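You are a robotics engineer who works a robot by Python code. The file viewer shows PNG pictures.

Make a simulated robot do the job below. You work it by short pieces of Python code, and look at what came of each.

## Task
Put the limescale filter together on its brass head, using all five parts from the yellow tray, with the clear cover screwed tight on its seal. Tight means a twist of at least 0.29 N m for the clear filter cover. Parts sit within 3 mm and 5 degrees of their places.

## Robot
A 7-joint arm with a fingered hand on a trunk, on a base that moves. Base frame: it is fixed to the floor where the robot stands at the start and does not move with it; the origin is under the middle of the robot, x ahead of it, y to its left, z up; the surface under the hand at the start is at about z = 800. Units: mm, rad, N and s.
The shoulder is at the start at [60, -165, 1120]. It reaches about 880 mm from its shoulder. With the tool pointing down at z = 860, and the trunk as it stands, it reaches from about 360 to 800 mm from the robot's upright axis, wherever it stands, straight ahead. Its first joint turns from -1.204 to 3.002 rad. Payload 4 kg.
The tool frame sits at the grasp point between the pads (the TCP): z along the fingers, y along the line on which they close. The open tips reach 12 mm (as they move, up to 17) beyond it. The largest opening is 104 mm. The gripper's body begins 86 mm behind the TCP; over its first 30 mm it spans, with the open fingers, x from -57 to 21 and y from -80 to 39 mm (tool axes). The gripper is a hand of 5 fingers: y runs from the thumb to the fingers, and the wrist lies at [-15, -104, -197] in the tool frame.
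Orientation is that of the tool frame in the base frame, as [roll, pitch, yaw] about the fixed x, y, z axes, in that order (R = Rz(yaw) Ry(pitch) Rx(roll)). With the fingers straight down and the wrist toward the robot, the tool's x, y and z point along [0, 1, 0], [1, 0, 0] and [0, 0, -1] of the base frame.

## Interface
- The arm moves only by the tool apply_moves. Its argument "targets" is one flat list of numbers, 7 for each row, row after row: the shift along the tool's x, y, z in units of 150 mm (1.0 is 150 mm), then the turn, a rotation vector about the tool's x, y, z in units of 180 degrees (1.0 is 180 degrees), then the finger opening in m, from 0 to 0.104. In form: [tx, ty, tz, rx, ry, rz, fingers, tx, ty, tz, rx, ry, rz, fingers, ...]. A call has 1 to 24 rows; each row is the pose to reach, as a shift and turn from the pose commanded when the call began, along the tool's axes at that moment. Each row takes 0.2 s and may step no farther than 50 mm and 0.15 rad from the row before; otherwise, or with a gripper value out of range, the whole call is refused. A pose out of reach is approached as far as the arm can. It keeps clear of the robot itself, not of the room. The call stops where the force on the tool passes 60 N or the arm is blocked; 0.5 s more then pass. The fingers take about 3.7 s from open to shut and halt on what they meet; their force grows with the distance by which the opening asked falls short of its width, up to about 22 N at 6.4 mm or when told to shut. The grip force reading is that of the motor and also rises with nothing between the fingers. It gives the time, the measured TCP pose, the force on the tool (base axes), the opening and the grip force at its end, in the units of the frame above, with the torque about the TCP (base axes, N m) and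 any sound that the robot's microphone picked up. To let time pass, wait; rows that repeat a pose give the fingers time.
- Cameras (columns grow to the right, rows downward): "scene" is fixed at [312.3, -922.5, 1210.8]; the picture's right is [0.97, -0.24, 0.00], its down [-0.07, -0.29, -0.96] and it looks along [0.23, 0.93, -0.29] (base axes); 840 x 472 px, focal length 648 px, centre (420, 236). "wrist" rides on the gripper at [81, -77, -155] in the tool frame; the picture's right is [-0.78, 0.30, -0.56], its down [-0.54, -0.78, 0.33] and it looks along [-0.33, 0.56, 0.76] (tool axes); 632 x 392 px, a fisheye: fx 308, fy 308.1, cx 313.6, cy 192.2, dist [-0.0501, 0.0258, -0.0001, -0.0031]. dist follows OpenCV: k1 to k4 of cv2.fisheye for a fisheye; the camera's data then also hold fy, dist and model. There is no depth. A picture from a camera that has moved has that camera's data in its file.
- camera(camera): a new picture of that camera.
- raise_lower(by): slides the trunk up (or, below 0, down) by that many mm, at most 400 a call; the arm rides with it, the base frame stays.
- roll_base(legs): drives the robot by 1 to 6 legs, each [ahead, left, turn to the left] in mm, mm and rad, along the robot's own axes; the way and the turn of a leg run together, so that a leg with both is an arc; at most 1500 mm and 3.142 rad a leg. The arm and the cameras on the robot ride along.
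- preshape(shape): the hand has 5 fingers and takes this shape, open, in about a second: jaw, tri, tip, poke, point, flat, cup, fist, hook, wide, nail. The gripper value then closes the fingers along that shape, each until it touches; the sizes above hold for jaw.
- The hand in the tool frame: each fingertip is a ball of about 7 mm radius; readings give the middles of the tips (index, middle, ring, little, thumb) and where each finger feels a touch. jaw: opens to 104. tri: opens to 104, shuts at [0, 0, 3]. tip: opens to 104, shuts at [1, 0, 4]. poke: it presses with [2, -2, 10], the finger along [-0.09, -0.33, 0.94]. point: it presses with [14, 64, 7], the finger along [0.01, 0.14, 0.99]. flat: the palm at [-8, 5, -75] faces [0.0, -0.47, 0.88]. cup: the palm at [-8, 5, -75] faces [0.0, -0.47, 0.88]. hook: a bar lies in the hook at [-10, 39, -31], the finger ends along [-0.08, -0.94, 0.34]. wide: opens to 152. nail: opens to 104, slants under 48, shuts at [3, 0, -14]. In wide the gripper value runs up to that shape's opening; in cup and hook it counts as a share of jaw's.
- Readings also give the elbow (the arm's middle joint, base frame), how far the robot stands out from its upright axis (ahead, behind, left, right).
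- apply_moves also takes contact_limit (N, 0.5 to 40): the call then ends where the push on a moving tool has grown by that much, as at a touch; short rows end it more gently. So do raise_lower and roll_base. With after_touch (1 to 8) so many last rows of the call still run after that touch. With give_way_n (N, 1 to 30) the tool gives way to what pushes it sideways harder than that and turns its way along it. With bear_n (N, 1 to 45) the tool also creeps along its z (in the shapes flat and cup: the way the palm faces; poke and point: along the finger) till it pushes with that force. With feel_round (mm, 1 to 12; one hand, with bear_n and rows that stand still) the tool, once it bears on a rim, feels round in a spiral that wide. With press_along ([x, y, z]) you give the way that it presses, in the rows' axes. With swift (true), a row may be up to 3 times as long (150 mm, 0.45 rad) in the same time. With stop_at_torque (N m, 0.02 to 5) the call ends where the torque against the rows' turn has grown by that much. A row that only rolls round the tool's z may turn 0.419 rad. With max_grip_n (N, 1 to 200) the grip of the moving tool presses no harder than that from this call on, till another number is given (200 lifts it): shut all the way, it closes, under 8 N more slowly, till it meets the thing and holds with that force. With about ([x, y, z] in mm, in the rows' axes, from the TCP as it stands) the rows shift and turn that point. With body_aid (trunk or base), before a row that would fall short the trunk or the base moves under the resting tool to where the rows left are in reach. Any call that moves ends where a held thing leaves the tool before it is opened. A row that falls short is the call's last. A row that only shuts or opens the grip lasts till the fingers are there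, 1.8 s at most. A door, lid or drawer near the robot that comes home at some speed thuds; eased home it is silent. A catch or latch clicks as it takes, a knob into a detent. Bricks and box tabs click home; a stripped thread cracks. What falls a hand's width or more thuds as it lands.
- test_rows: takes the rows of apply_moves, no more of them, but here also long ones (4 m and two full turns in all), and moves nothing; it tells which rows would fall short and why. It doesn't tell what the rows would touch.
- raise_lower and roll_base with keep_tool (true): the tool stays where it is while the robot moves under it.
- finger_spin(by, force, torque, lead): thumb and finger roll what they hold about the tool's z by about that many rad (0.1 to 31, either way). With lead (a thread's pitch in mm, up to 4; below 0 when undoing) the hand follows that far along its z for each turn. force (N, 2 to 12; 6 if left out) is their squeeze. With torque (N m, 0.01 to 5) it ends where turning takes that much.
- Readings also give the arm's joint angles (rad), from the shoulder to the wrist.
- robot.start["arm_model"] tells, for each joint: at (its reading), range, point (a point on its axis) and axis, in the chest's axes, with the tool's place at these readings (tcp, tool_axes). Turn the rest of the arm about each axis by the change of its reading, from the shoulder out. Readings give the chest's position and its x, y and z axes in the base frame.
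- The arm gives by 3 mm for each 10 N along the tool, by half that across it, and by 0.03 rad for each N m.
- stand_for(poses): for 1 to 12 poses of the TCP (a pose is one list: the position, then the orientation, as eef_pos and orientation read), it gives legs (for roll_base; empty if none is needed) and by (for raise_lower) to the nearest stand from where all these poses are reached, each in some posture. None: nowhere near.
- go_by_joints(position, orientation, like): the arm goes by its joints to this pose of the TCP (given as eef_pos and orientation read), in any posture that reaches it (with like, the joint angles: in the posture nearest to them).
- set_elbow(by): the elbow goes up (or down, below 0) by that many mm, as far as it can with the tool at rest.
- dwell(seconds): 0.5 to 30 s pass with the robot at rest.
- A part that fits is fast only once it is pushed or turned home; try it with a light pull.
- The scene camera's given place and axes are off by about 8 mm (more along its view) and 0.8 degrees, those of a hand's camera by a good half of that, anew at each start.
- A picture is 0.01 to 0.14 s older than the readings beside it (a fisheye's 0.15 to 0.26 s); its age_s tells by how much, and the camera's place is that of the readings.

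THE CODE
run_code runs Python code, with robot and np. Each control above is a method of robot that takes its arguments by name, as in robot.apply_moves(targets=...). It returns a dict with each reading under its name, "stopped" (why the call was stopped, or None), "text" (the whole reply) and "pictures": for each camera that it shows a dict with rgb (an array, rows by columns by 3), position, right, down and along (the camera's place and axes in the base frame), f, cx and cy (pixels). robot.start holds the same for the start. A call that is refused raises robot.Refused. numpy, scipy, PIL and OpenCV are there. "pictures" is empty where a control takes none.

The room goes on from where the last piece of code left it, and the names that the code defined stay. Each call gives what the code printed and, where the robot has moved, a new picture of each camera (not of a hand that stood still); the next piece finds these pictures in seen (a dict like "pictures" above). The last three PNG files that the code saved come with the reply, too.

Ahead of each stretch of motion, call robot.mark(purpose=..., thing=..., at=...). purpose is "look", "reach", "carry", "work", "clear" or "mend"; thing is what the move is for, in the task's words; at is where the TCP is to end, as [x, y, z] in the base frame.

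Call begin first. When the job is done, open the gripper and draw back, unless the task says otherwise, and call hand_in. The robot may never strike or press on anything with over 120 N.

Request:
begin()

```text
The code runs in /workdir/runs/start0.
t: 0.0
eef_pos: [373.0, -364.7, 1132.2]
orientation: [3.142, -0.002, 1.569]
force: [-0.1, 0.2, 0.1]
wrist_torque: [0.01, 0.01, -0.01]
grip_width: 103.6
grip_force: 0.0
shape: jaw
fingertips: [[5.3, 57.2, 2.8], [-11.3, 59.1, 4.5], [-27.9, 59.3, 0.0], [-42.6, 56.1, -18.9], [0.0, -58.8, 1.6]]
joint angles: [0.686, 2.126, -0.279, 2.101, 1.976, -1.122, 0.344]
elbow: [-33.7, -455.6, 1266.3]
trunk travel left (down, up): [-615.0, 295.0]
robot x, y, heading: [0.4, 0.8, 0.003]
stands out: [449.0, 240.0, 240.0, 538.0]
chest position: [1.9, -4.1, 1121.0]
chest axes: [[1.0, 0.0, -0.0005], [0.0, 1.0, 0.0037], [0.0005, -0.0037, 1.0]]
at 0 s; pictures: scene, wrist
```

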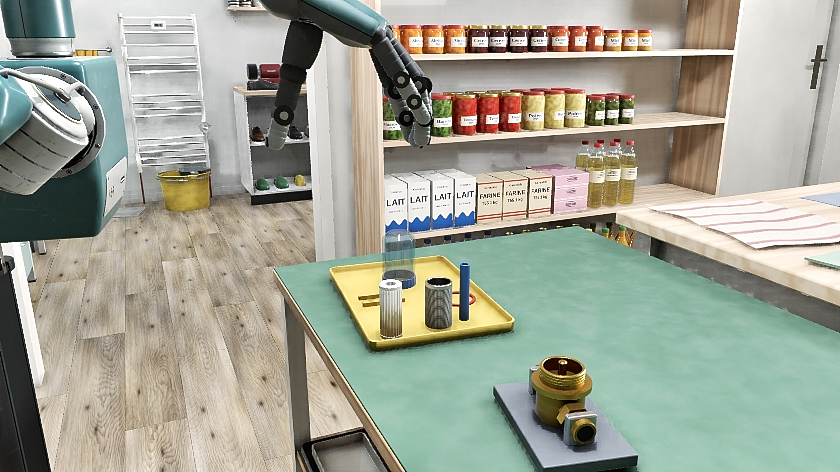

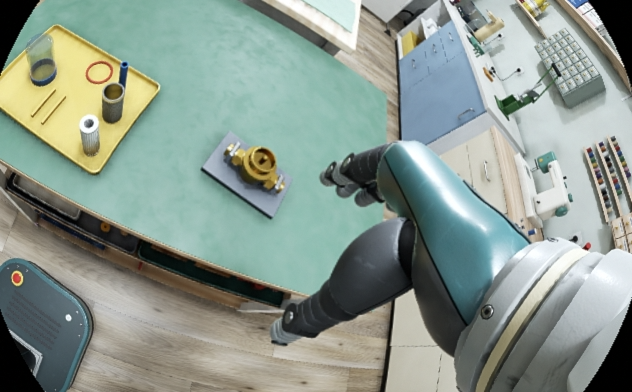

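```python
from PIL import Image
import cv2
S=robot.start
print(S.keys())
for k,v in S.items():
    if k not in('pictures','text'): print(k,v)
for n,p in S['pictures'].items():
    print(n,{k:v for k,v in p.items() if k!='rgb'})
def crop(p,x0,y0,x1,y1,s,name):
    im=Image.fromarray(p['rgb']).crop((x0,y0,x1,y1)).resize((int((x1-x0)*s),int((y1-y0)*s)),Image.BICUBIC); im.save(name)
sc=S['pictures']['scene']; wr=S['pictures']['wrist']
crop(sc,320,215,530,365,6,'a.png')
crop(sc,480,340,650,472,7,'b.png')
crop(wr,0,15,180,185,6,'c.png')
```

```text
dict_keys(['stopped', 'text', 't', 'eef_pos', 'orientation', 'force', 'wrist_torque', 'grip_width', 'grip_force', 'shape', 'fingertips', 'joint angles', 'elbow', 'trunk travel left (down, up)', 'robot x, y, heading', 'stands out', 'chest position', 'chest axes', 'pictures', 'arm_model'])
stopped None
t 0.0
eef_pos [373.0, -364.7, 1132.2]
orientation [3.142, -0.002, 1.569]
force [-0.1, 0.2, 0.1]
wrist_torque [0.01, 0.01, -0.01]
grip_width 103.6
grip_force 0.0
shape jaw
fingertips [[5.3, 57.2, 2.8], [-11.3, 59.1, 4.5], [-27.9, 59.3, 0.0], [-42.6, 56.1, -18.9], [0.0, -58.8, 1.6]]
joint angles [0.686, 2.126, -0.279, 2.101, 1.976, -1.122, 0.344]
elbow [-33.7, -455.6, 1266.3]
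trunk travel left (down, up) [-615.0, 295.0]
robot x, y, heading [0.4, 0.8, 0.003]
stands out [449.0, 240.0, 240.0, 538.0]
chest position [1.9, -4.1, 1121.0]
chest axes [[1.0, 0.0, -0.0005], [0.0, 1.0, 0.0037], [0.0005, -0.0037, 1.0]]
arm_model {'at': [0.68679, 2.12616, -0.27943, 2.10068, 1.97519, -1.12207, 0.34331], 'range': [[-1.15192, 2.96706], [-0.40143, 2.56563], [-2.56563, 2.56563], [0.03491, 2.51327], [-2.86234, 2.86234], [-2.00713, 2.00713], [-3.00197, 3.00197]], 'point': [[59.4, -90.9, 0.3], [59.4, -160.9, 0.5], [25.3, -247.4, 42.4], [-36.5, -452.2, 148.7], [62.9, -437.1, 176.8], [267.1, -370.8, 212.3], [300.2, -371.1, 168.4]], 'axis': [[0.0, -1.0, 0.0037], [-0.773, -0.0023, -0.6344], [-0.3345, -0.8482, 0.4107], [-0.3049, 0.5098, 0.8045], [0.9385, 0.3045, 0.1628], [0.2689, -0.9403, 0.2086], [0.6023, -0.0049, -0.7982]], 'slides': [False, False, False, False, False, False, False], 'tcp': [371.7, -357.0, 15.0], 'tool_axes': [[-0.0002, 1.0, -0.0062], [1.0, 0.0002, 0.0006], [0.0006, -0.0062, -1.0]]}
scene {'position': array([ 312.3, -922.5, 1210.8]), 'right': array([ 0.9702, -0.2424,  0.    ]), 'down': array([-0.0715, -0.2861, -0.9555]), 'along': array([ 0.2316,  0.927 , -0.2949]), 'f': 648.4, 'cx': 420.0, 'cy': 236.0, 'age_s': 0.049}
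wrist {'position': array([ 294.7, -284.6, 1286.3]), 'right': array([ 0.2971, -0.7771,  0.5549]), 'down': array([-0.7774, -0.5343, -0.3319]), 'along': array([ 0.5544, -0.3327, -0.7629]), 'f': 308.0, 'cx': 313.6, 'cy': 192.2, 'fy': 308.1, 'dist': array([-0.0501,  0.0258, -0.0001, -0.0031]), 'model': 'fisheye', 'age_s': 0.222}
at 0 s; pictures: a.png, b.png, c.png
```

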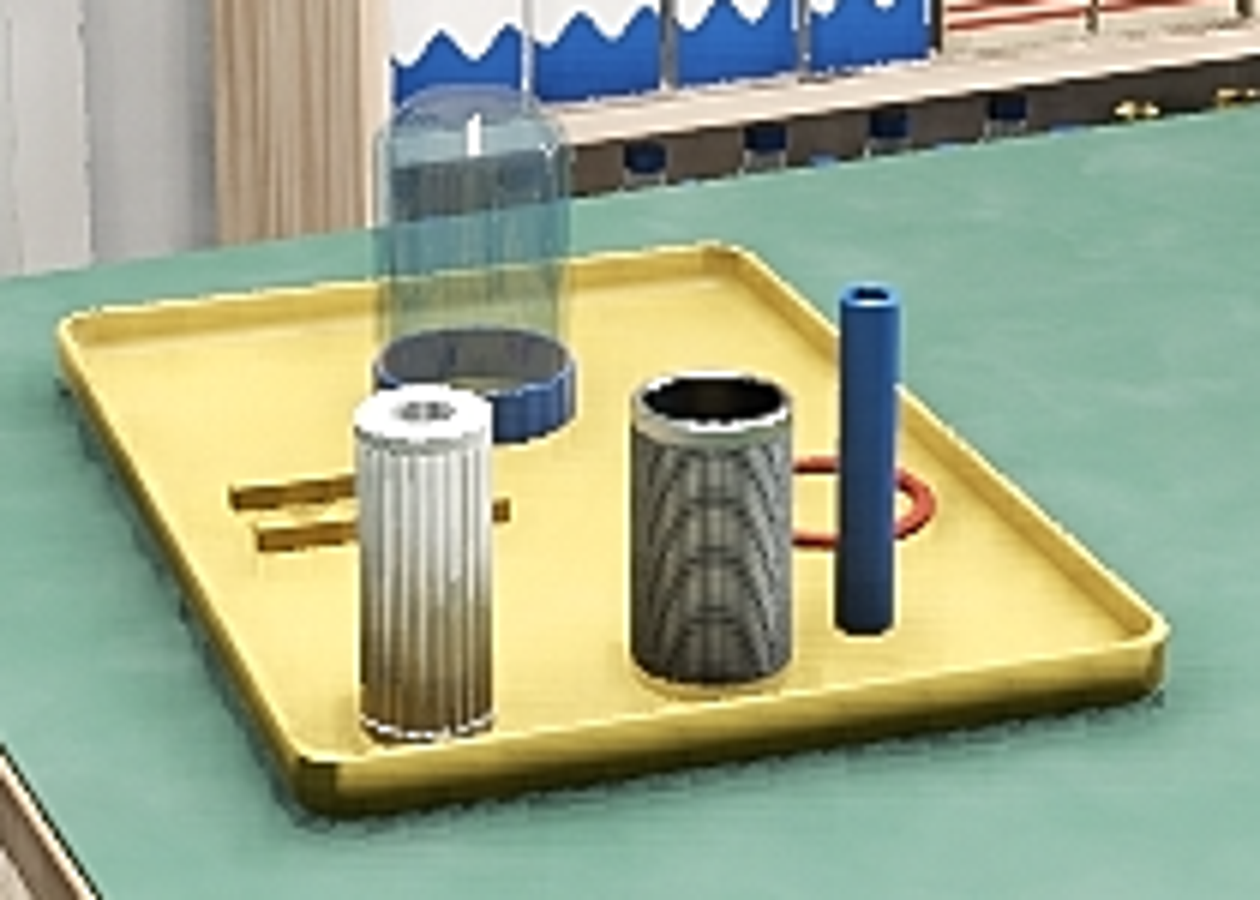

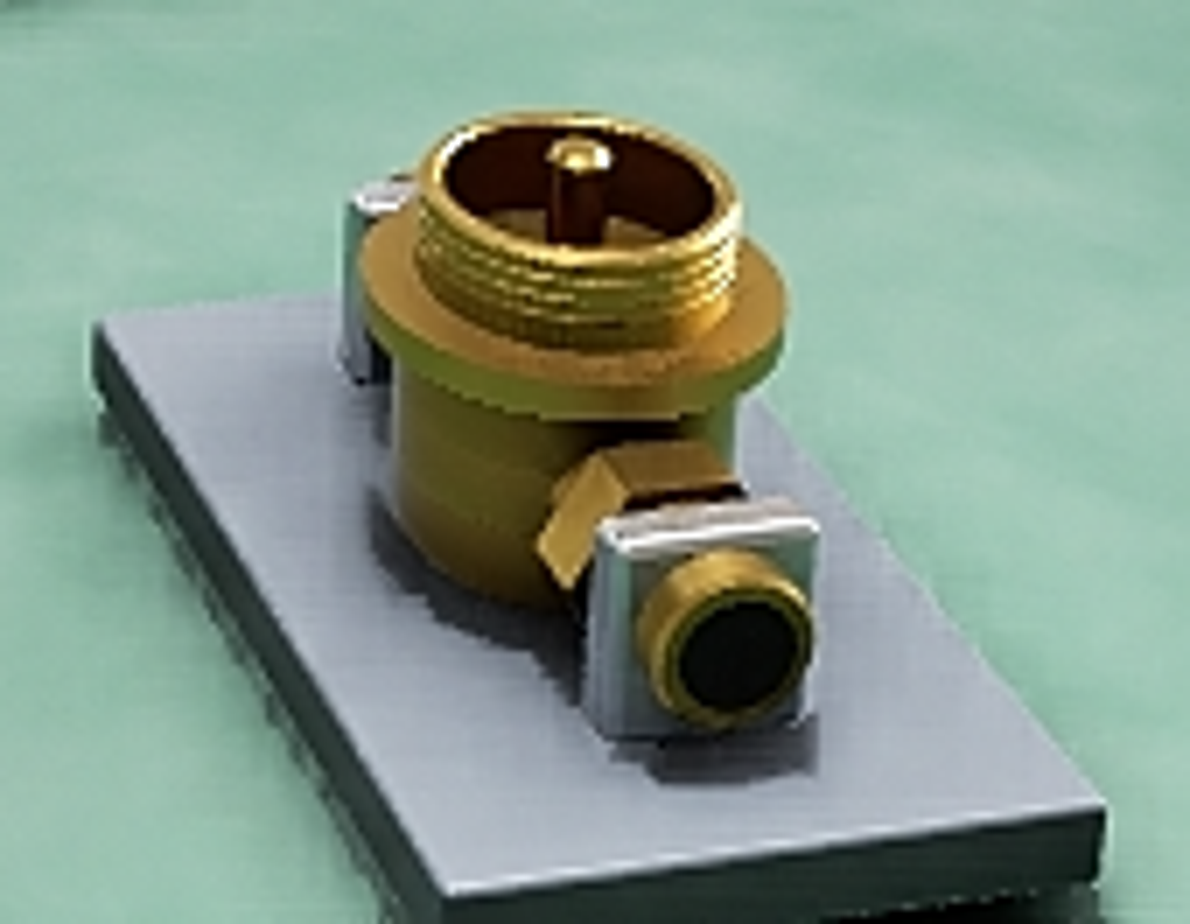

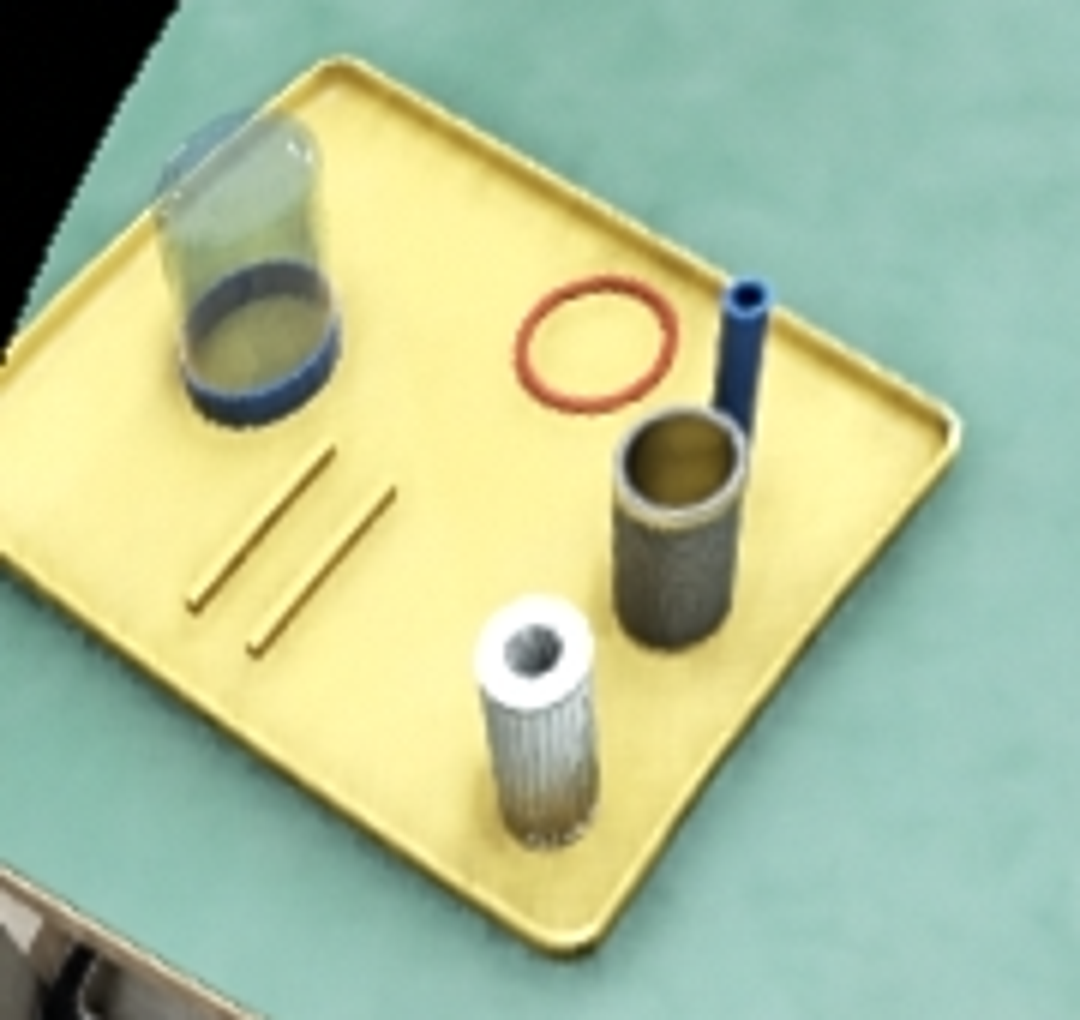

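```python
from scipy.spatial.transform import Rotation as Rot
def ray(p,u,v):
    if p.get('model')=='fisheye':
        x=(u-p['cx'])/p['f']; y=(v-p['cy'])/p['fy']
        rd=np.hypot(x,y); th=rd; k=p['dist']
        for _ in range(30):
            f=th*(1+k[0]*th**2+k[1]*th**4+k[2]*th**6+k[3]*th**8)-rd
            df=1+3*k[0]*th**2+5*k[1]*th**4+7*k[2]*th**6+9*k[3]*th**8
            th-=f/df
        d=np.array([np.sin(th)*x/max(rd,1e-9),np.sin(th)*y/max(rd,1e-9),np.cos(th)])
    else:
        d=np.array([(u-p['cx'])/p['f'],(v-p['cy'])/p['f'],1.]); d/=np.linalg.norm(d)
    w=d[0]*np.array(p['right'])+d[1]*np.array(p['down'])+d[2]*np.array(p['along'])
    return np.array(p['position'],float),w/np.linalg.norm(w)
def proj(p,X):
    X=np.atleast_2d(X)-p['position']
    x=X@p['right'];y=X@p['down'];z=X@p['along']
    if p.get('model')=='fisheye':
        r=np.hypot(x,y); th=np.arctan2(r,z);k=p['dist']
        rd=th*(1+k[0]*th**2+k[1]*th**4+k[2]*th**6+k[3]*th**8)
        return np.stack([p['cx']+p['f']*rd*x/r,p['cy']+p['fy']*rd*y/r],1)
    return np.stack([p['cx']+p['f']*x/z,p['cy']+p['f']*y/z],1)
def onz(p,u,v,z):
    o,d=ray(p,u,v); return o+d*(z-o[2])/d[2]
def tri(*obs):
    A=np.zeros((3,3));b=np.zeros(3);rs=[]
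    for p,u,v in obs:
        o,d=ray(p,u,v);M=np.eye(3)-np.outer(d,d);A+=M;b+=M@o;rs.append((o,M))
    X=np.linalg.solve(A,b); return X.round(1),[round(np.linalg.norm(M@(X-o)),1) for o,M in rs]
np.set_printoptions(suppress=True,precision=3,linewidth=150)
A=lambda x,y:(sc,320+x/6,215+y/6)
C=lambda x,y:(wr,x/6,15+y/6)
print('tube top',tri(A(870,295),C(747,296)))
print('mesh top',tri(A(712,403),C(681,462)))
print('cart top',tri(A(425,412),C(535,651)))
print('ring',tri(A(835,502),C(597,345)))
print('cover collar top',tri(A(476,362),C(260,330)))
print('tray corners',tri(A(1165,630),C(958,428)),tri(A(315,765),C(570,945)),tri(A(725,245),C(338,60)))
crop(wr,190,120,310,230,9,'a.png')
```

```text
tube top (array([589.7, -64.5, 885.9]), [np.float64(6.3), np.float64(6.3)])
mesh top (array([544.8, -81.8, 868.9]), [np.float64(6.0), np.float64(6.0)])
cart top (array([471.8, -93.9, 878.7]), [np.float64(6.0), np.float64(6.0)])
ring (array([604. ,   9.5, 799.3]), [np.float64(7.6), np.float64(7.6)])
cover collar top (array([526. , 102.5, 814.1]), [np.float64(6.2), np.float64(6.2)])
tray corners (array([ 648.3, -117.2,  812.3]), [np.float64(7.4), np.float64(7.4)]) (array([ 437.9, -129.9,  810.3]), [np.float64(6.0), np.float64(6.0)]) (array([624.8, 186.4, 813.2]), [np.float64(5.6), np.float64(5.6)])
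at 0 s; pictures: a.png
```

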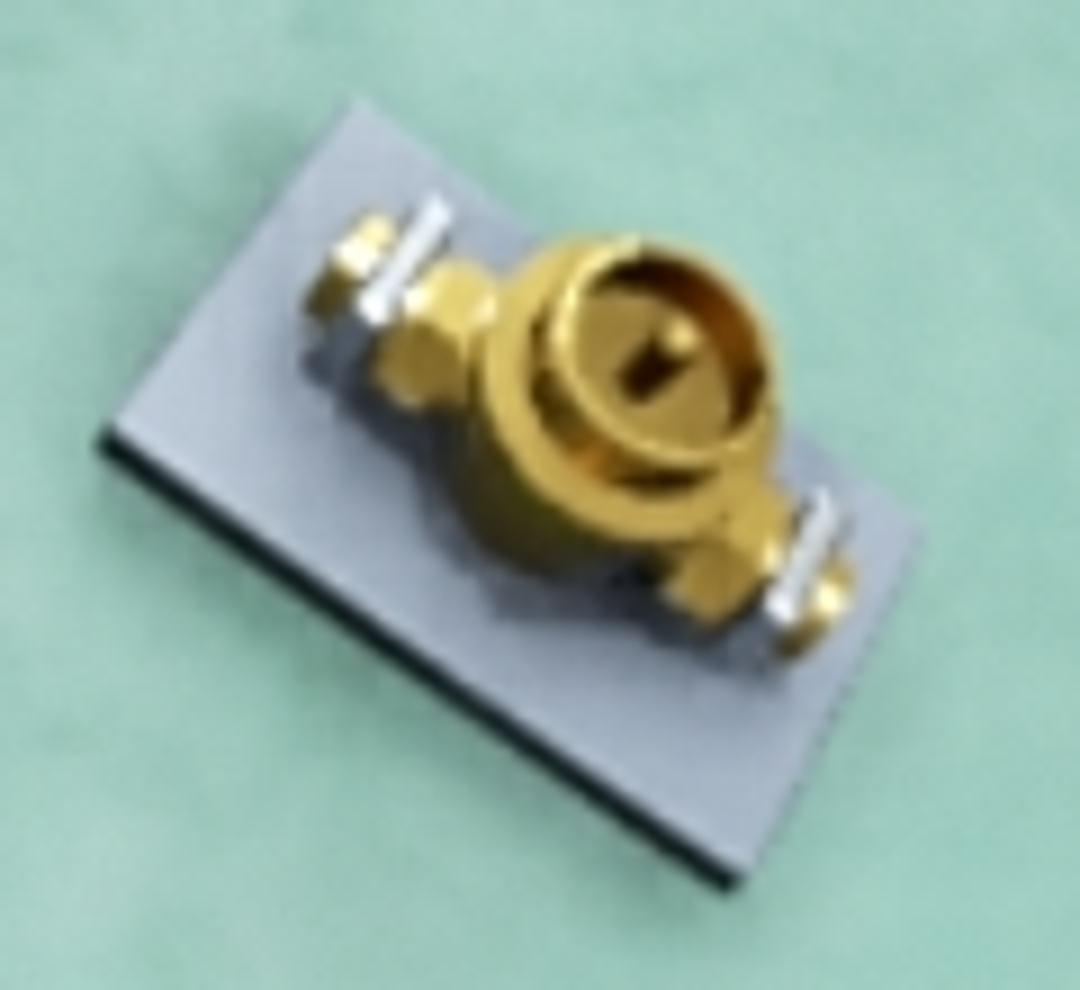

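```python
B=lambda x,y:(sc,480+x/7,340+y/7)
D=lambda x,y:(wr,190+x/9,120+y/9)
print('pin top',tri(B(579,150),D(680,332)))
print('rim centre',tri(B(579,186),D(665,350)))
print('plate',tri(B(97,324),D(107,425)),tri(B(447,893),D(745,875)),tri(B(1103,805),D(925,525)))
def pose(r): return np.array(r['eef_pos'],float),Rot.from_euler('xyz',r['orientation']).as_matrix()
from PIL import ImageDraw
def overlay(p,box,s,pts,name,col=(255,0,0),lines=()):
    x0,y0,x1,y1=box
    im=Image.fromarray(p['rgb']).crop(box).resize((int((x1-x0)*s),int((y1-y0)*s)),Image.BICUBIC)
    d=ImageDraw.Draw(im)
    if len(pts):
        for u,v in proj(p,np.array(pts)):
            x=(u-x0)*s;y=(v-y0)*s
            d.ellipse((x-2,y-2,x+2,y+2),fill=col)
    for L in lines:
        uv=(proj(p,np.array(L))-[x0,y0])*s
        d.line([tuple(a) for a in uv],fill=col,width=1)
    im.save(name)
P,R=pose(S)
tips=P+np.array(S['fingertips'])@R.T
overlay(sc,(250,0,460,170),6,tips,'a.png')
overlay(wr,(250,120,470,370),4.5,tips,'b.png')
def size(p,X,px): return px*((np.array(X)-p['position'])@p['along'])/p['f']
print('tube d',size(sc,[590,-64,886],60/6),'mesh',size(sc,[545,-82,869],162/6),'cart',size(sc,[472,-94,879],138/6),'cover',size(sc,[526,102,814],202/6))
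```

```text
pin top (array([ 603.5, -360. ,  877.5]), [np.float64(6.4), np.float64(6.4)])
rim centre (array([ 603.3, -360.4,  871.3]), [np.float64(6.9), np.float64(6.9)])
plate (array([ 557.6, -279.5,  809.3]), [np.float64(6.6), np.float64(6.6)]) (array([ 550.7, -436.1,  810.4]), [np.float64(6.8), np.float64(6.8)]) (array([ 648.5, -441.6,  810.4]), [np.float64(7.2), np.float64(7.2)])
tube d 14.742880012338064 mesh 38.88573146206046 cart 32.02596903146206 cover 57.95717393584207
at 0 s; pictures: a.png, b.png
```

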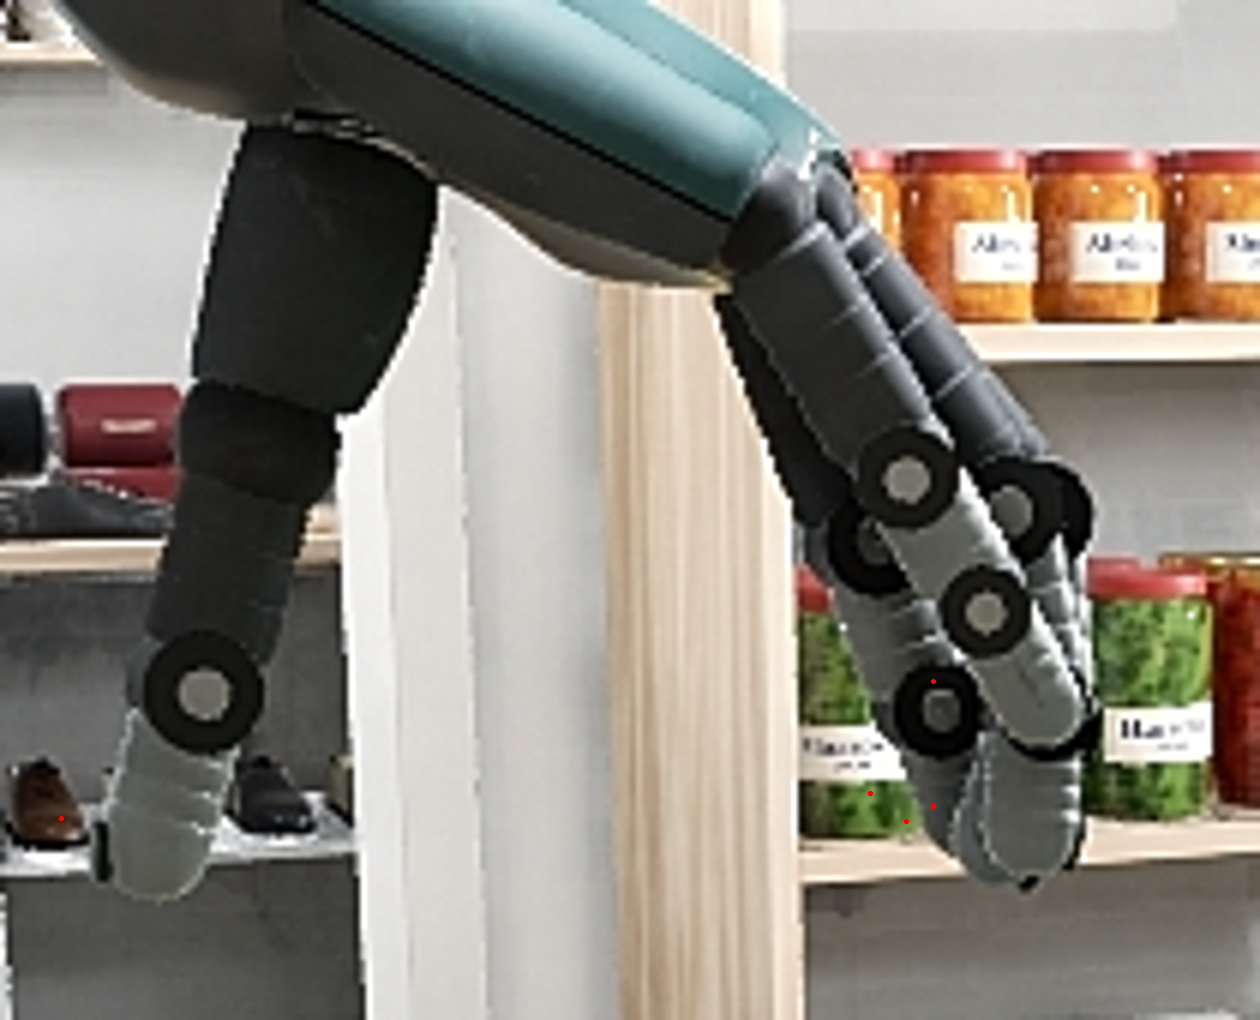

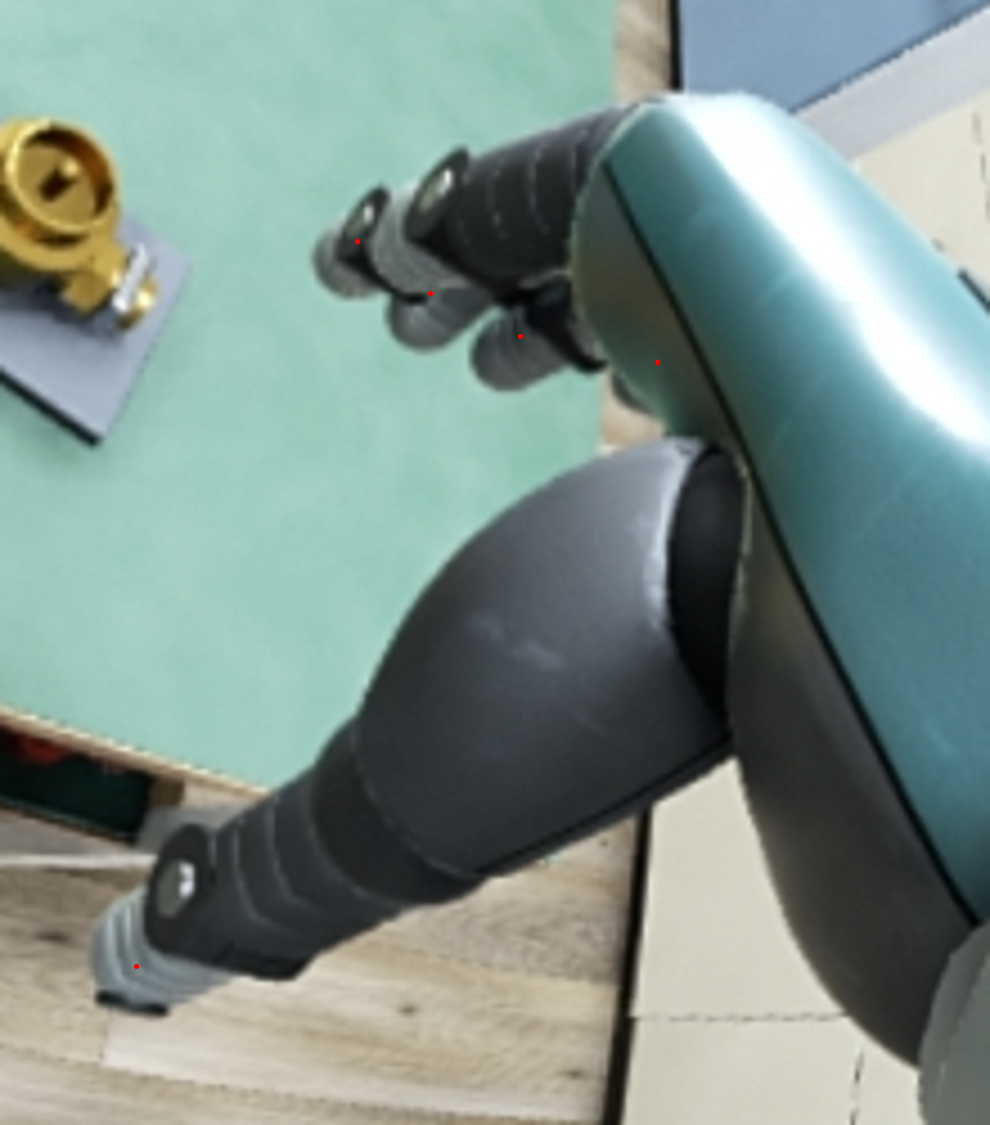

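```python
LOG=[dict(r=S,pics=S['pictures'],tag='start')]
last=S
def Ryaw(deg):
    R0=np.array([[0,1,0],[1,0,0],[0,0,-1.]]).T
    return Rot.from_euler('z',deg,degrees=True).as_matrix()@R0
def brief(r):
    print('\n'.join(l for l in r['text'].split('\n') if not l.startswith(('elbow','trunk','robot x','stands','chest'))))
def rows_for(P0,R0,way,g0,g1,step=35,astep=0.12,ease=True,n=None):
    # way: list of (pos,R); piecewise path, rounded by a pchip curve, eased in time
    from scipy.interpolate import PchipInterpolator
    Ps=[P0]+[np.array(w[0],float) for w in way]
    Vs=[np.zeros(3)]+[Rot.from_matrix(R0.T@w[1]).as_rotvec() for w in way]
    c=[0]
    for i in range(1,len(Ps)):
        c.append(c[-1]+max(np.linalg.norm(Ps[i]-Ps[i-1])/step,np.linalg.norm(Vs[i]-Vs[i-1])/astep,1e-3))
    f=PchipInterpolator(c,np.hstack([Ps,Vs]),axis=0)
    if n is None: n=int(min(24,max(1,np.ceil(c[-1]*(1.25 if ease else 1)))))
    out=[]
    for k in range(1,n+1):
        s=k/n
        if ease: s=0.5*s+0.5*(3*s*s-2*s**3)
        q=f(s*c[-1])
        out+=list(R0.T@(q[:3]-P0)/150)+list(q[3:]/np.pi)+[(g0+(g1-g0)*min(1,k/n*1.5))/1000]
    return [float(x) for x in out]
G=104.
def go(way,g=None,step=35,astep=0.12,ease=True,n=None,test=False,gnow=False,**kw):
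    global last,G
    P0,R0=pose(last)
    g1=G if g is None else g
    rows=rows_for(P0,R0,way,g1,g1,step,astep,ease,n)
    if test:
        r=robot.test_rows(targets=rows); print(r['text']); return r
    r=robot.apply_moves(targets=rows,**kw); last=r; G=g1
    brief(r); return r
def snap(tag,n=3):
    pics={}
    for c in('scene','wrist'):
        ps=[robot.camera(camera=c) for _ in range(n)]
        p=dict(ps[-1]['pictures'][c]); p['rgb']=np.mean([q['pictures'][c]['rgb'].astype(float) for q in ps],0).round().astype(np.uint8)
        pics[c]=p
    LOG.append(dict(r=last,pics=pics,tag=tag,cam=ps[-1])); print('LOG',len(LOG)-1,tag); return pics
go([([600,5,930],Ryaw(15))],test=True)
go([([600,5,930],Ryaw(15)),([604,9,812],Ryaw(15))],test=True)
go([([603,-360,870],Ryaw(0))],test=True)
robot.mark(purpose='reach',thing='red seal ring',at=[604,9,812])
last=robot.preshape(shape='tri'); brief(last)
go([([500,-170,1030],Ryaw(8))],g=80)
p=snap('way1')
print(LOG[-1]['cam']['text'])
```

```text
every row is in reach
fingertips at the last pose, as now bent (base frame): [[653.0, 27.0, 927.0], [659.0, 10.0, 926.0], [663.0, -6.0, 930.0], [665.0, -21.0, 949.0], [542.0, -10.0, 928.0]]
every row is in reach
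fingertips at the last pose, as now bent (base frame): [[657.0, 30.0, 809.0], [663.0, 14.0, 808.0], [667.0, -2.0, 812.0], [669.0, -17.0, 831.0], [546.0, -6.0, 810.0]]
every row is in reach
fingertips at the last pose, as now bent (base frame): [[660.0, -353.0, 868.0], [662.0, -370.0, 867.0], [662.0, -387.0, 871.0], [660.0, -402.0, 890.0], [544.0, -359.0, 869.0]]
t: 0.9
eef_pos: [372.6, -364.8, 1132.7]
orientation: [3.142, -0.002, 1.569]
force: [-0.3, -0.5, 0.2]
wrist_torque: [0.04, -0.01, -0.02]
grip_width: 102.1
grip_force: 0.0
shape: tri
fingertips: [[7.6, 58.2, 2.4], [-9.6, 59.1, 3.5], [-25.3, -7.9, -50.6], [-36.6, -8.6, -54.5], [0.0, -58.8, 1.6]]
joint angles: [0.688, 2.126, -0.279, 2.1, 1.977, -1.124, 0.342]
t: 3.9
eef_pos: [500.2, -168.3, 1029.8]
orientation: [3.14, 0.006, 1.712]
force: [-0.1, 0.0, 0.3]
wrist_torque: [-0.01, 0.01, 0.01]
grip_width: 79.7
grip_force: 0.0
shape: tri
fingertips: [[8.9, 46.9, 3.9], [-9.1, 47.3, 3.5], [-24.9, -7.0, -55.1], [-37.1, -7.9, -61.9], [0.4, -48.2, 2.9]]
joint angles: [-0.426, 2.342, 0.52, 2.136, 1.567, -0.752, 1.021]
joints allow a turn about the tool's z of: [1.571, -2.793]
LOG 1 way1
taken
at 4 s; pictures: scene, wrist
```

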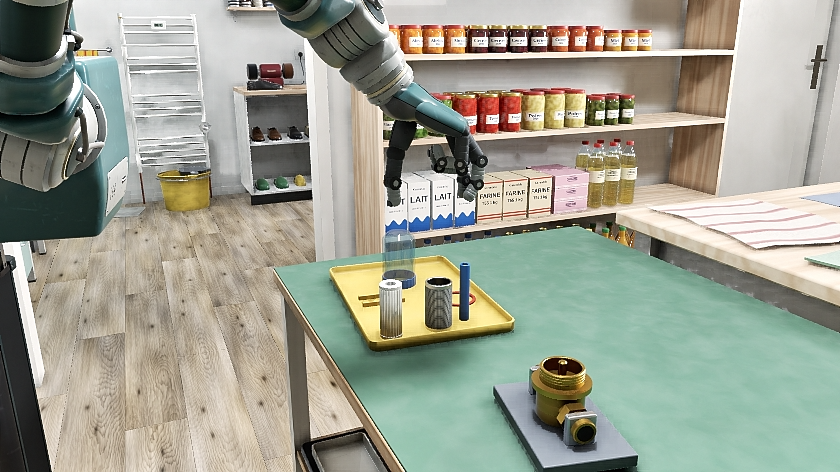

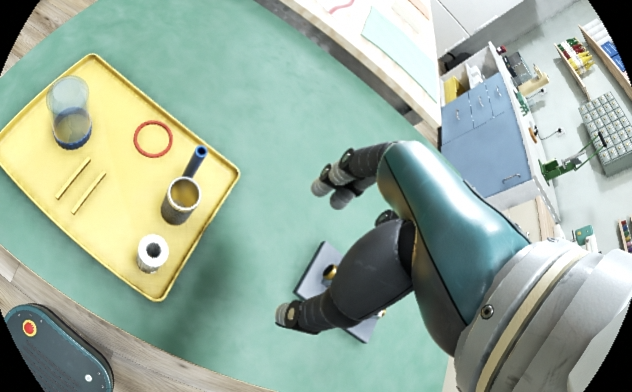

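```python
go([([598,4,925],Ryaw(15))],g=68)
p=snap('above ring')
crop(LOG[1]['pics']['wrist'],0,40,260,310,4.5,'a.png')
crop(p['wrist'],60,120,360,392,4,'b.png')
```

```text
t: 5.9
eef_pos: [580.6, -27.3, 942.7]
orientation: [-3.139, -0.006, 1.813]
force: [-0.2, -1.1, -0.2]
wrist_torque: [-0.03, 0.01, 0.0]
grip_width: 68.7
grip_force: 0.1
shape: tri
fingertips: [[9.5, 41.7, 4.2], [-9.0, 41.7, 4.4], [-24.9, -7.0, -55.1], [-36.1, -8.4, -61.5], [0.2, -42.0, 3.5]]
joint angles: [-1.154, 2.56, 1.105, 1.84, 1.234, -0.927, 1.187]
out of reach, approached as far as the arm can: row 8 (row 8: joint 1, 2 at its end (1 is at the shoulder); short by 24.0 mm and 0.017 rad)
joints allow a turn about the tool's z of: [0.0, -1.047]
LOG 2 above ring
at 6 s; pictures: scene, wrist, a.png, b.png
```

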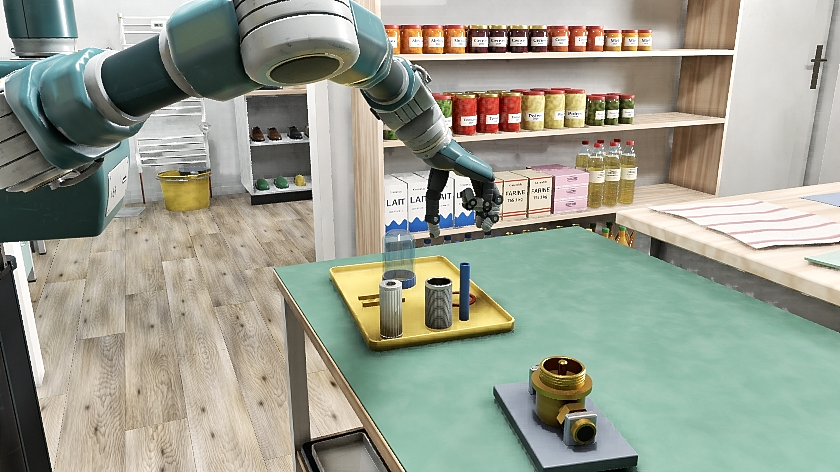

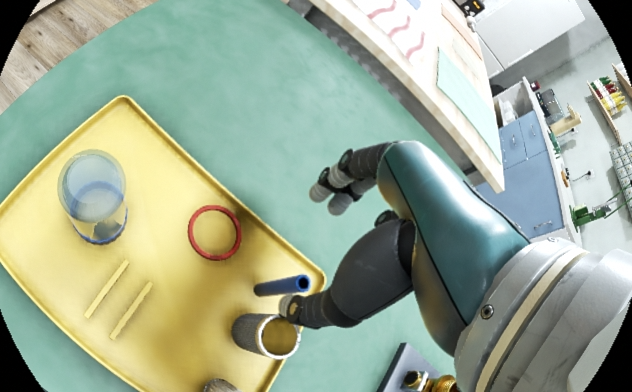

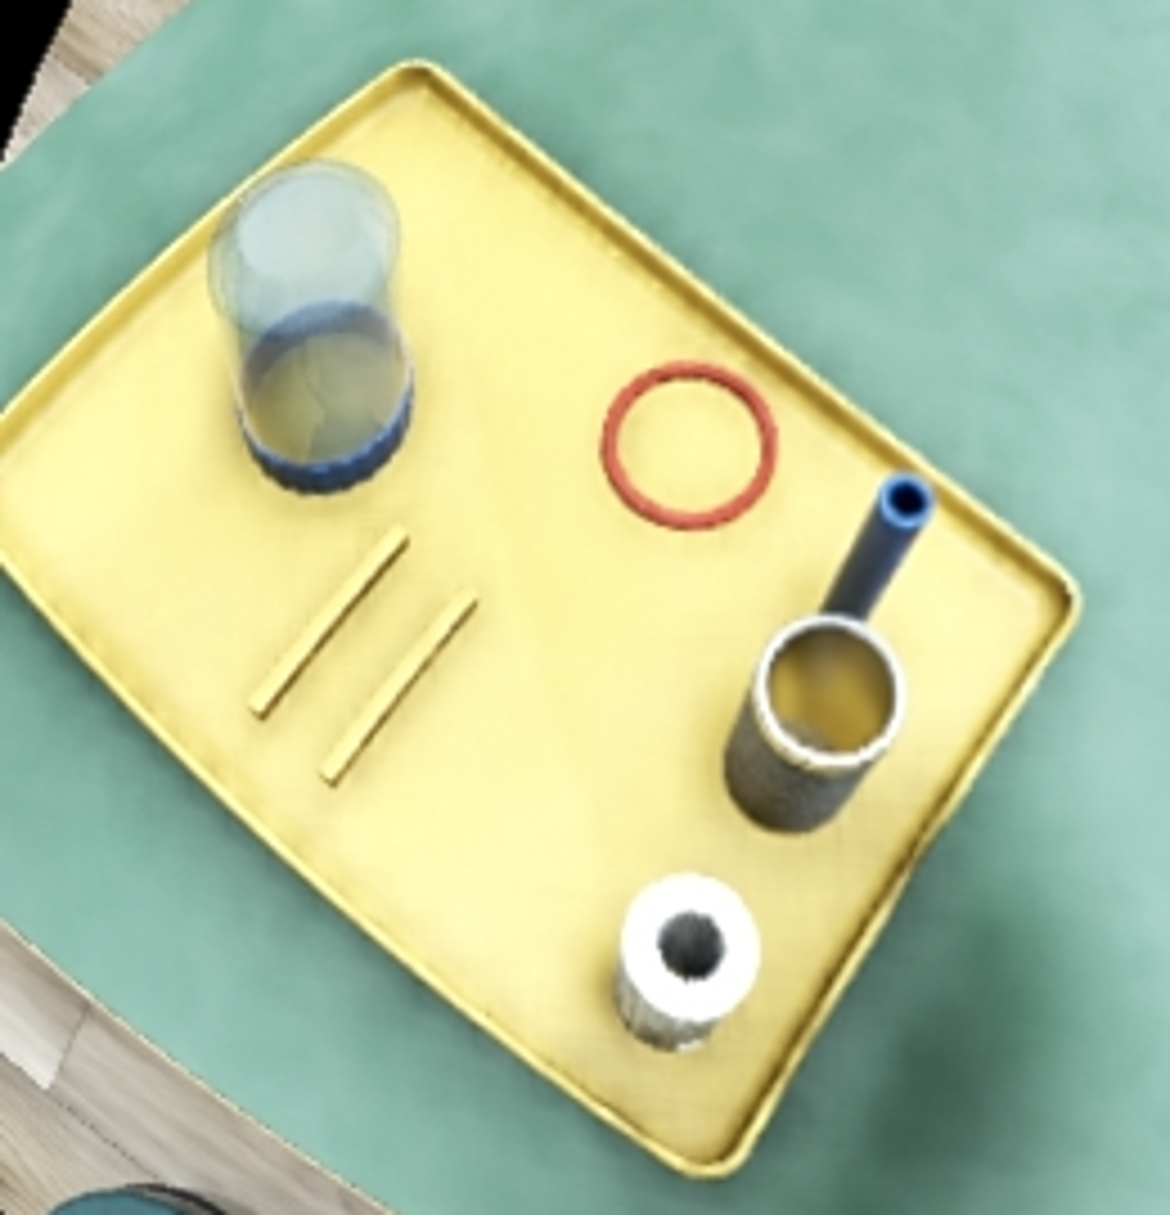

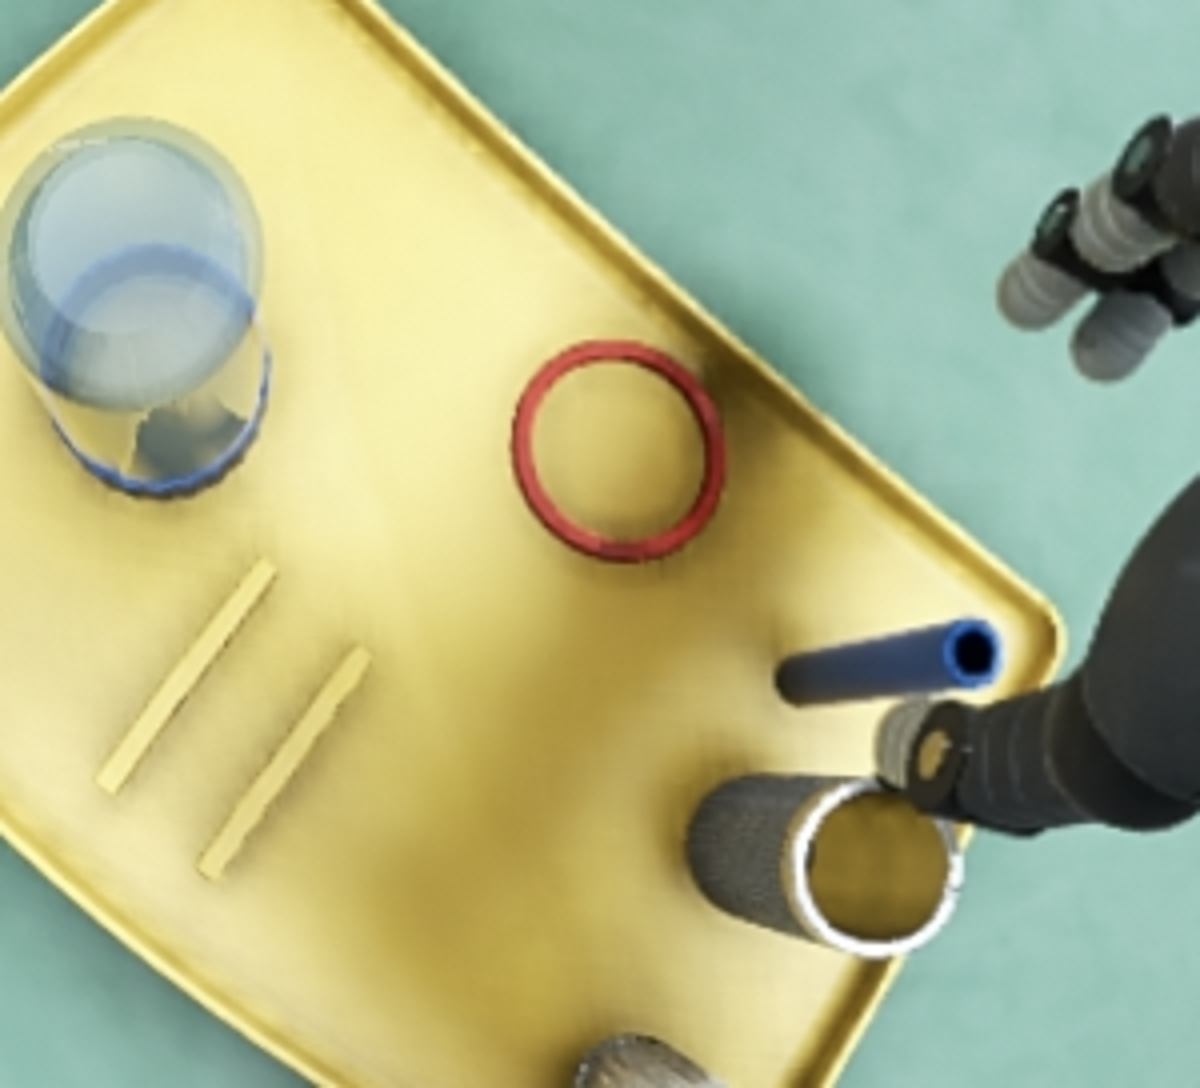

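```python
print(last['text'])
AM=S['arm_model']; QR=np.array(AM['range'])
def fk(q,r=None):
    r=r or last
    T=np.eye(4); pts=[]
    for i in range(7):
        a=np.array(AM['axis'][i]);p=np.array(AM['point'][i])
        pts.append((T@np.r_[p,1])[:3])
        Ri=Rot.from_rotvec(a/np.linalg.norm(a)*(q[i]-AM['at'][i])).as_matrix()
        Ti=np.eye(4);Ti[:3,:3]=Ri;Ti[:3,3]=p-Ri@p;T=T@Ti
    Cx=np.array(r['chest axes']).T; cp=np.array(r['chest position'])
    P=(T@np.r_[AM['tcp'],1])[:3]; R=T[:3,:3]@np.array(AM['tool_axes']).T
    return cp+Cx@P,Cx@R,cp+np.array(pts)@Cx.T
for L in LOG:
    P,R,pts=fk(L['r']['joint angles'],L['r']); print(P,L['r']['eef_pos'],Rot.from_matrix(R).as_euler('xyz'),L['r']['orientation'],pts[3],L['r']['elbow'])
from scipy.optimize import least_squares
def ik(P,R,dz=0,q0=None,ez=None):
    mid=QR.mean(1);half=(QR[:,1]-QR[:,0])/2
    def f(q):
        p,r,pts=fk(q); 
        e=[(p+[0,0,dz]-P),200*Rot.from_matrix(R.T@r).as_rotvec(),1.0*((q-mid)/half)**4]
        if ez is not None: e.append([(pts[3][2]+dz-ez)*.1])
        return np.concatenate(e)
    s=least_squares(f,np.clip(q0 if q0 is not None else last['joint angles'],QR[:,0]+.01,QR[:,1]-.01),bounds=(QR[:,0],QR[:,1]))
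    p,r,pts=fk(s.x); return s.x,np.linalg.norm(p+[0,0,dz]-P),np.minimum(s.x-QR[:,0],QR[:,1]-s.x).min(),pts[3]+[0,0,dz]
for dz in(0,120):
  for nm,P in dict(ring=[604,9,812],cover=[526,102,880],coverup=[526,102,1000],cart=[472,-94,865],head=[603,-360,870],headup=[603,-360,1030]).items():
    for y in(0,20,45,70):
        q,e,m,el=ik(np.array(P,float),Ryaw(y),dz); print(dz,nm,y,q.round(2),round(e,1),round(m,2),el.round())
for y in (15,30,45): go([([602,7,900],Ryaw(y)),([604,9,812],Ryaw(y))],test=True)
```

```text
t: 5.9
eef_pos: [580.6, -27.3, 942.7]
orientation: [-3.139, -0.006, 1.813]
force: [-0.2, -1.1, -0.2]
wrist_torque: [-0.03, 0.01, 0.0]
grip_width: 68.7
grip_force: 0.1
shape: tri
fingertips: [[9.5, 41.7, 4.2], [-9.0, 41.7, 4.4], [-24.9, -7.0, -55.1], [-36.1, -8.4, -61.5], [0.2, -42.0, 3.5]]
joint angles: [-1.154, 2.56, 1.105, 1.84, 1.234, -0.927, 1.187]
elbow: [332.6, -338.0, 1228.6]
out of reach, approached as far as the arm can: row 8 (row 8: joint 1, 2 at its end (1 is at the shoulder); short by 24.0 mm and 0.017 rad)
joints allow a turn about the tool's z of: [0.0, -1.047]
trunk travel left (down, up): [-615.0, 295.0]
robot x, y, heading: [0.4, 0.8, 0.003]
stands out: [653.0, 240.0, 240.0, 414.0]
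chest position: [2.0, -2.2, 1119.6]
chest axes: [[1.0, -0.0001, -0.0025], [0.0001, 1.0, 0.0021], [0.0025, -0.0021, 1.0]]
[ 373.592 -360.783 1134.288] [373.0, -364.7, 1132.2] [-3.141  0.001  1.571] [3.142, -0.002, 1.569] [ -34.382 -456.874 1268.092] [-33.7, -455.6, 1266.3]
[ 499.833 -164.806 1030.215] [500.2, -168.3, 1029.8] [3.138 0.008 1.712] [3.14, 0.006, 1.712] [ 178.748 -401.037 1335.308] [177.9, -400.0, 1335.6]
[578.95  -24.091 943.387] [580.6, -27.3, 942.7] [-3.141 -0.004  1.813] [-3.139, -0.006, 1.813] [ 333.949 -334.853 1230.133] [332.6, -338.0, 1228.6]
0 ring 0 [-1.15  2.57  0.78  1.9   0.85 -0.63  1.77] 77.2 0.0 [ 335. -336. 1225.]
0 ring 20 [-1.15  2.57  0.75  1.87  0.83 -0.44  1.49] 69.1 0.0 [ 335. -337. 1225.]
0 ring 45 [-1.15  2.57  0.72  1.8   1.17 -0.21  0.8 ] 65.2 0.0 [ 335. -337. 1225.]
0 ring 70 [-1.15  2.57  0.71  1.73  2.51 -0.21 -0.87] 69.8 0.0 [ 335. -337. 1224.]
0 cover 0 [-1.15  2.57  1.02  2.09  0.95 -0.83  1.79] 82.2 0.0 [ 335. -334. 1230.]
0 cover 20 [-1.15  2.57  0.99  2.06  0.93 -0.66  1.51] 71.3 0.0 [ 335. -334. 1229.]
0 cover 45 [-1.15  2.57  0.96  2.    1.09 -0.43  1.  ] 62.4 0.0 [ 335. -334. 1229.]
0 cover 70 [-1.15  2.57  0.94  1.92  1.74 -0.3   0.02] 62.2 0.0 [ 335. -335. 1228.]
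0 coverup 0 [-1.15  2.57  1.33  2.04  1.19 -1.08  1.59] 55.2 0.0 [ 334. -332. 1235.]
0 coverup 20 [-1.15  2.57  1.31  2.    1.23 -0.93  1.26] 42.0 0.0 [ 334. -332. 1235.]
0 coverup 45 [-1.15  2.57  1.28  1.92  1.46 -0.73  0.7 ] 31.0 0.0 [ 334. -332. 1234.]
0 coverup 70 [-1.15  2.57  1.25  1.82  1.92 -0.64 -0.06] 30.8 0.0 [ 334. -332. 1234.]
0 cart 0 [-1.05  2.46  0.76  2.27  0.83 -1.01  1.85] 0.0 0.1 [ 305. -366. 1243.]
0 cart 20 [-0.98  2.39  0.66  2.24  0.8  -0.7   1.51] 0.0 0.17 [ 284. -386. 1249.]
0 cart 45 [-0.94  2.35  0.59  2.14  1.17 -0.36  0.75] 0.0 0.21 [ 270. -398. 1250.]
0 cart 70 [-1.01  2.32  0.66  1.98  2.2  -0.4  -0.64] 0.0 0.14 [ 274. -403. 1234.]
0 head 0 [-0.87  2.21  0.35  1.6   1.58 -0.38  0.65] 0.0 0.28 [ 234. -431. 1239.]
0 head 20 [-0.96  2.14  0.47  1.48  2.22 -0.44 -0.34] 0.0 0.2 [ 227. -445. 1215.]
0 head 45 [-1.13  2.14  0.65  1.26  2.62 -0.75 -1.11] 0.0 0.03 [ 243. -443. 1189.]
0 head 70 [-1.15  2.26  0.57  1.08  2.86 -1.03 -1.61] 7.9 0.0 [ 274. -418. 1196.]
0 headup 0 [-0.64  2.13  0.56  1.56  1.79 -0.82  0.38] 0.0 0.44 [ 188. -446. 1262.]
0 headup 20 [-0.71  2.1   0.64  1.44  2.11 -0.85 -0.22] 0.0 0.44 [ 192. -450. 1247.]
0 headup 45 [-0.88  2.13  0.79  1.21  2.43 -1.07 -0.86] 0.0 0.27 [ 219. -444. 1231.]
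0 headup 70 [-1.06  2.25  0.91  0.91  2.6  -1.41 -1.36] 0.0 0.09 [ 264. -418. 1219.]
120 ring 0 [-1.15  2.57  0.57  1.92  0.55 -0.46  2.06] 152.0 0.0 [ 334. -339. 1342.]
120 ring 20 [-1.15  2.57  0.54  1.9   0.36 -0.32  1.94] 148.1 0.0 [ 334. -340. 1342.]
120 ring 45 [-1.15  2.57  0.53  1.86  0.05 -0.14  1.89] 146.3 0.0 [ 334. -340. 1342.]
120 ring 70 [-1.15  2.57  0.52  1.82  0.71  0.06  0.88] 148.4 0.0 [ 334. -340. 1342.]
120 cover 0 [-1.15  2.57  0.76  2.1   0.69 -0.61  2.01] 138.8 0.0 [ 335. -337. 1345.]
120 cover 20 [-1.15  2.57  0.74  2.08  0.57 -0.47  1.81] 132.3 0.0 [ 335. -337. 1345.]
120 cover 45 [-1.15  2.57  0.71  2.03  0.5  -0.27  1.52] 127.3 0.0 [ 335. -337. 1344.]
120 cover 70 [-1.15  2.57  0.7   1.98  1.03 -0.08  0.65] 127.2 0.0 [ 335. -337. 1344.]
120 coverup 0 [-1.15  2.57  1.02  2.09  0.95 -0.83  1.79] 82.2 0.0 [ 335. -334. 1350.]
120 coverup 20 [-1.15  2.57  0.99  2.06  0.93 -0.66  1.51] 71.3 0.0 [ 335. -334. 1349.]
120 coverup 45 [-1.15  2.57  0.96  2.    1.09 -0.43  1.  ] 62.4 0.0 [ 335. -334. 1349.]
120 coverup 70 [-1.15  2.57  0.94  1.92  1.74 -0.3   0.02] 62.2 0.0 [ 335. -335. 1348.]
120 cart 0 [-1.15  2.57  0.48  2.16  0.44 -0.76  2.19] 31.0 0.0 [ 334. -341. 1341.]
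120 cart 20 [-1.15  2.57  0.42  2.12  0.22 -0.57  2.07] 19.6 0.0 [ 334. -341. 1341.]
120 cart 45 [-1.15  2.57  0.38  2.02 -0.15 -0.27  2.05] 10.2 0.0 [ 333. -342. 1340.]
120 cart 70 [-1.15  2.57  0.37  1.9   0.72  0.13  0.83] 12.8 0.0 [ 333. -342. 1340.]
120 head 0 [-1.15  2.48  0.11  1.48 -0.35 -0.09  2.82] 0.3 0.0 [ 315. -371. 1331.]
120 head 20 [-1.15  2.52  0.    1.4   1.16  0.3   1.07] 7.5 0.0 [ 322. -362. 1333.]
120 head 45 [-1.15  2.5   0.    1.31  0.77  0.54  1.09] 23.0 0.0 [ 318. -367. 1332.]
120 head 70 [-1.15  2.52  0.    1.25  0.55  0.74  0.93] 38.7 0.0 [ 322. -362. 1333.]
120 headup 0 [-0.79  2.18  0.38  1.61  1.65 -0.49  0.55] 0.0 0.36 [ 217. -438. 1367.]
120 headup 20 [-0.87  2.12  0.48  1.49  2.17 -0.53 -0.29] 0.0 0.28 [ 214. -448. 1346.]
120 headup 45 [-1.04  2.13  0.67  1.27  2.55 -0.82 -1.03] 0.0 0.11 [ 233. -446. 1322.]
120 headup 70 [-1.15  2.28  0.63  0.99  2.85 -1.17 -1.58] 0.0 0.0 [ 278. -414. 1318.]
would fall short: row 1, 2, 3, 4, 5, 6 (row 1: joint 1, 2 at its end (1 is at the shoulder); short by 19.0 mm and 0.0 rad; another posture of the arm reaches the last pose; with body_aid the robot looks for a place from which the rows are in reach)
fingertips at the last pose, as now bent (base frame): [[641.0, 28.0, 809.0], [645.0, 10.0, 809.0], [603.0, -18.0, 868.0], [604.0, -28.0, 875.0], [562.0, -3.0, 810.0]]
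would fall short: row 1, 2, 3, 4, 5, 6, 7 (row 1: joint 1, 2 at its end (1 is at the shoulder); short by 11.0 mm and 0.07 rad; another posture of the arm reaches the last pose; with body_aid the robot looks for a place from which the rows are in reach)
fingertips at the last pose, as now bent (base frame): [[635.0, 37.0, 809.0], [643.0, 21.0, 809.0], [609.0, -17.0, 868.0], [614.0, -27.0, 875.0], [567.0, -13.0, 810.0]]
would fall short: row 2, 3, 4, 5, 6, 7, 8, 9 (row 2: joint 1, 2 at its end (1 is at the shoulder); short by 6.0 mm and 0.07 rad; another posture of the arm reaches the last pose; with body_aid the robot looks for a place from which the rows are in reach)
fingertips at the last pose, as now bent (base frame): [[626.0, 44.0, 809.0], [638.0, 31.0, 809.0], [616.0, -14.0, 868.0], [623.0, -23.0, 875.0], [573.0, -21.0, 810.0]]
at 6 s; pictures: scene, wrist
```

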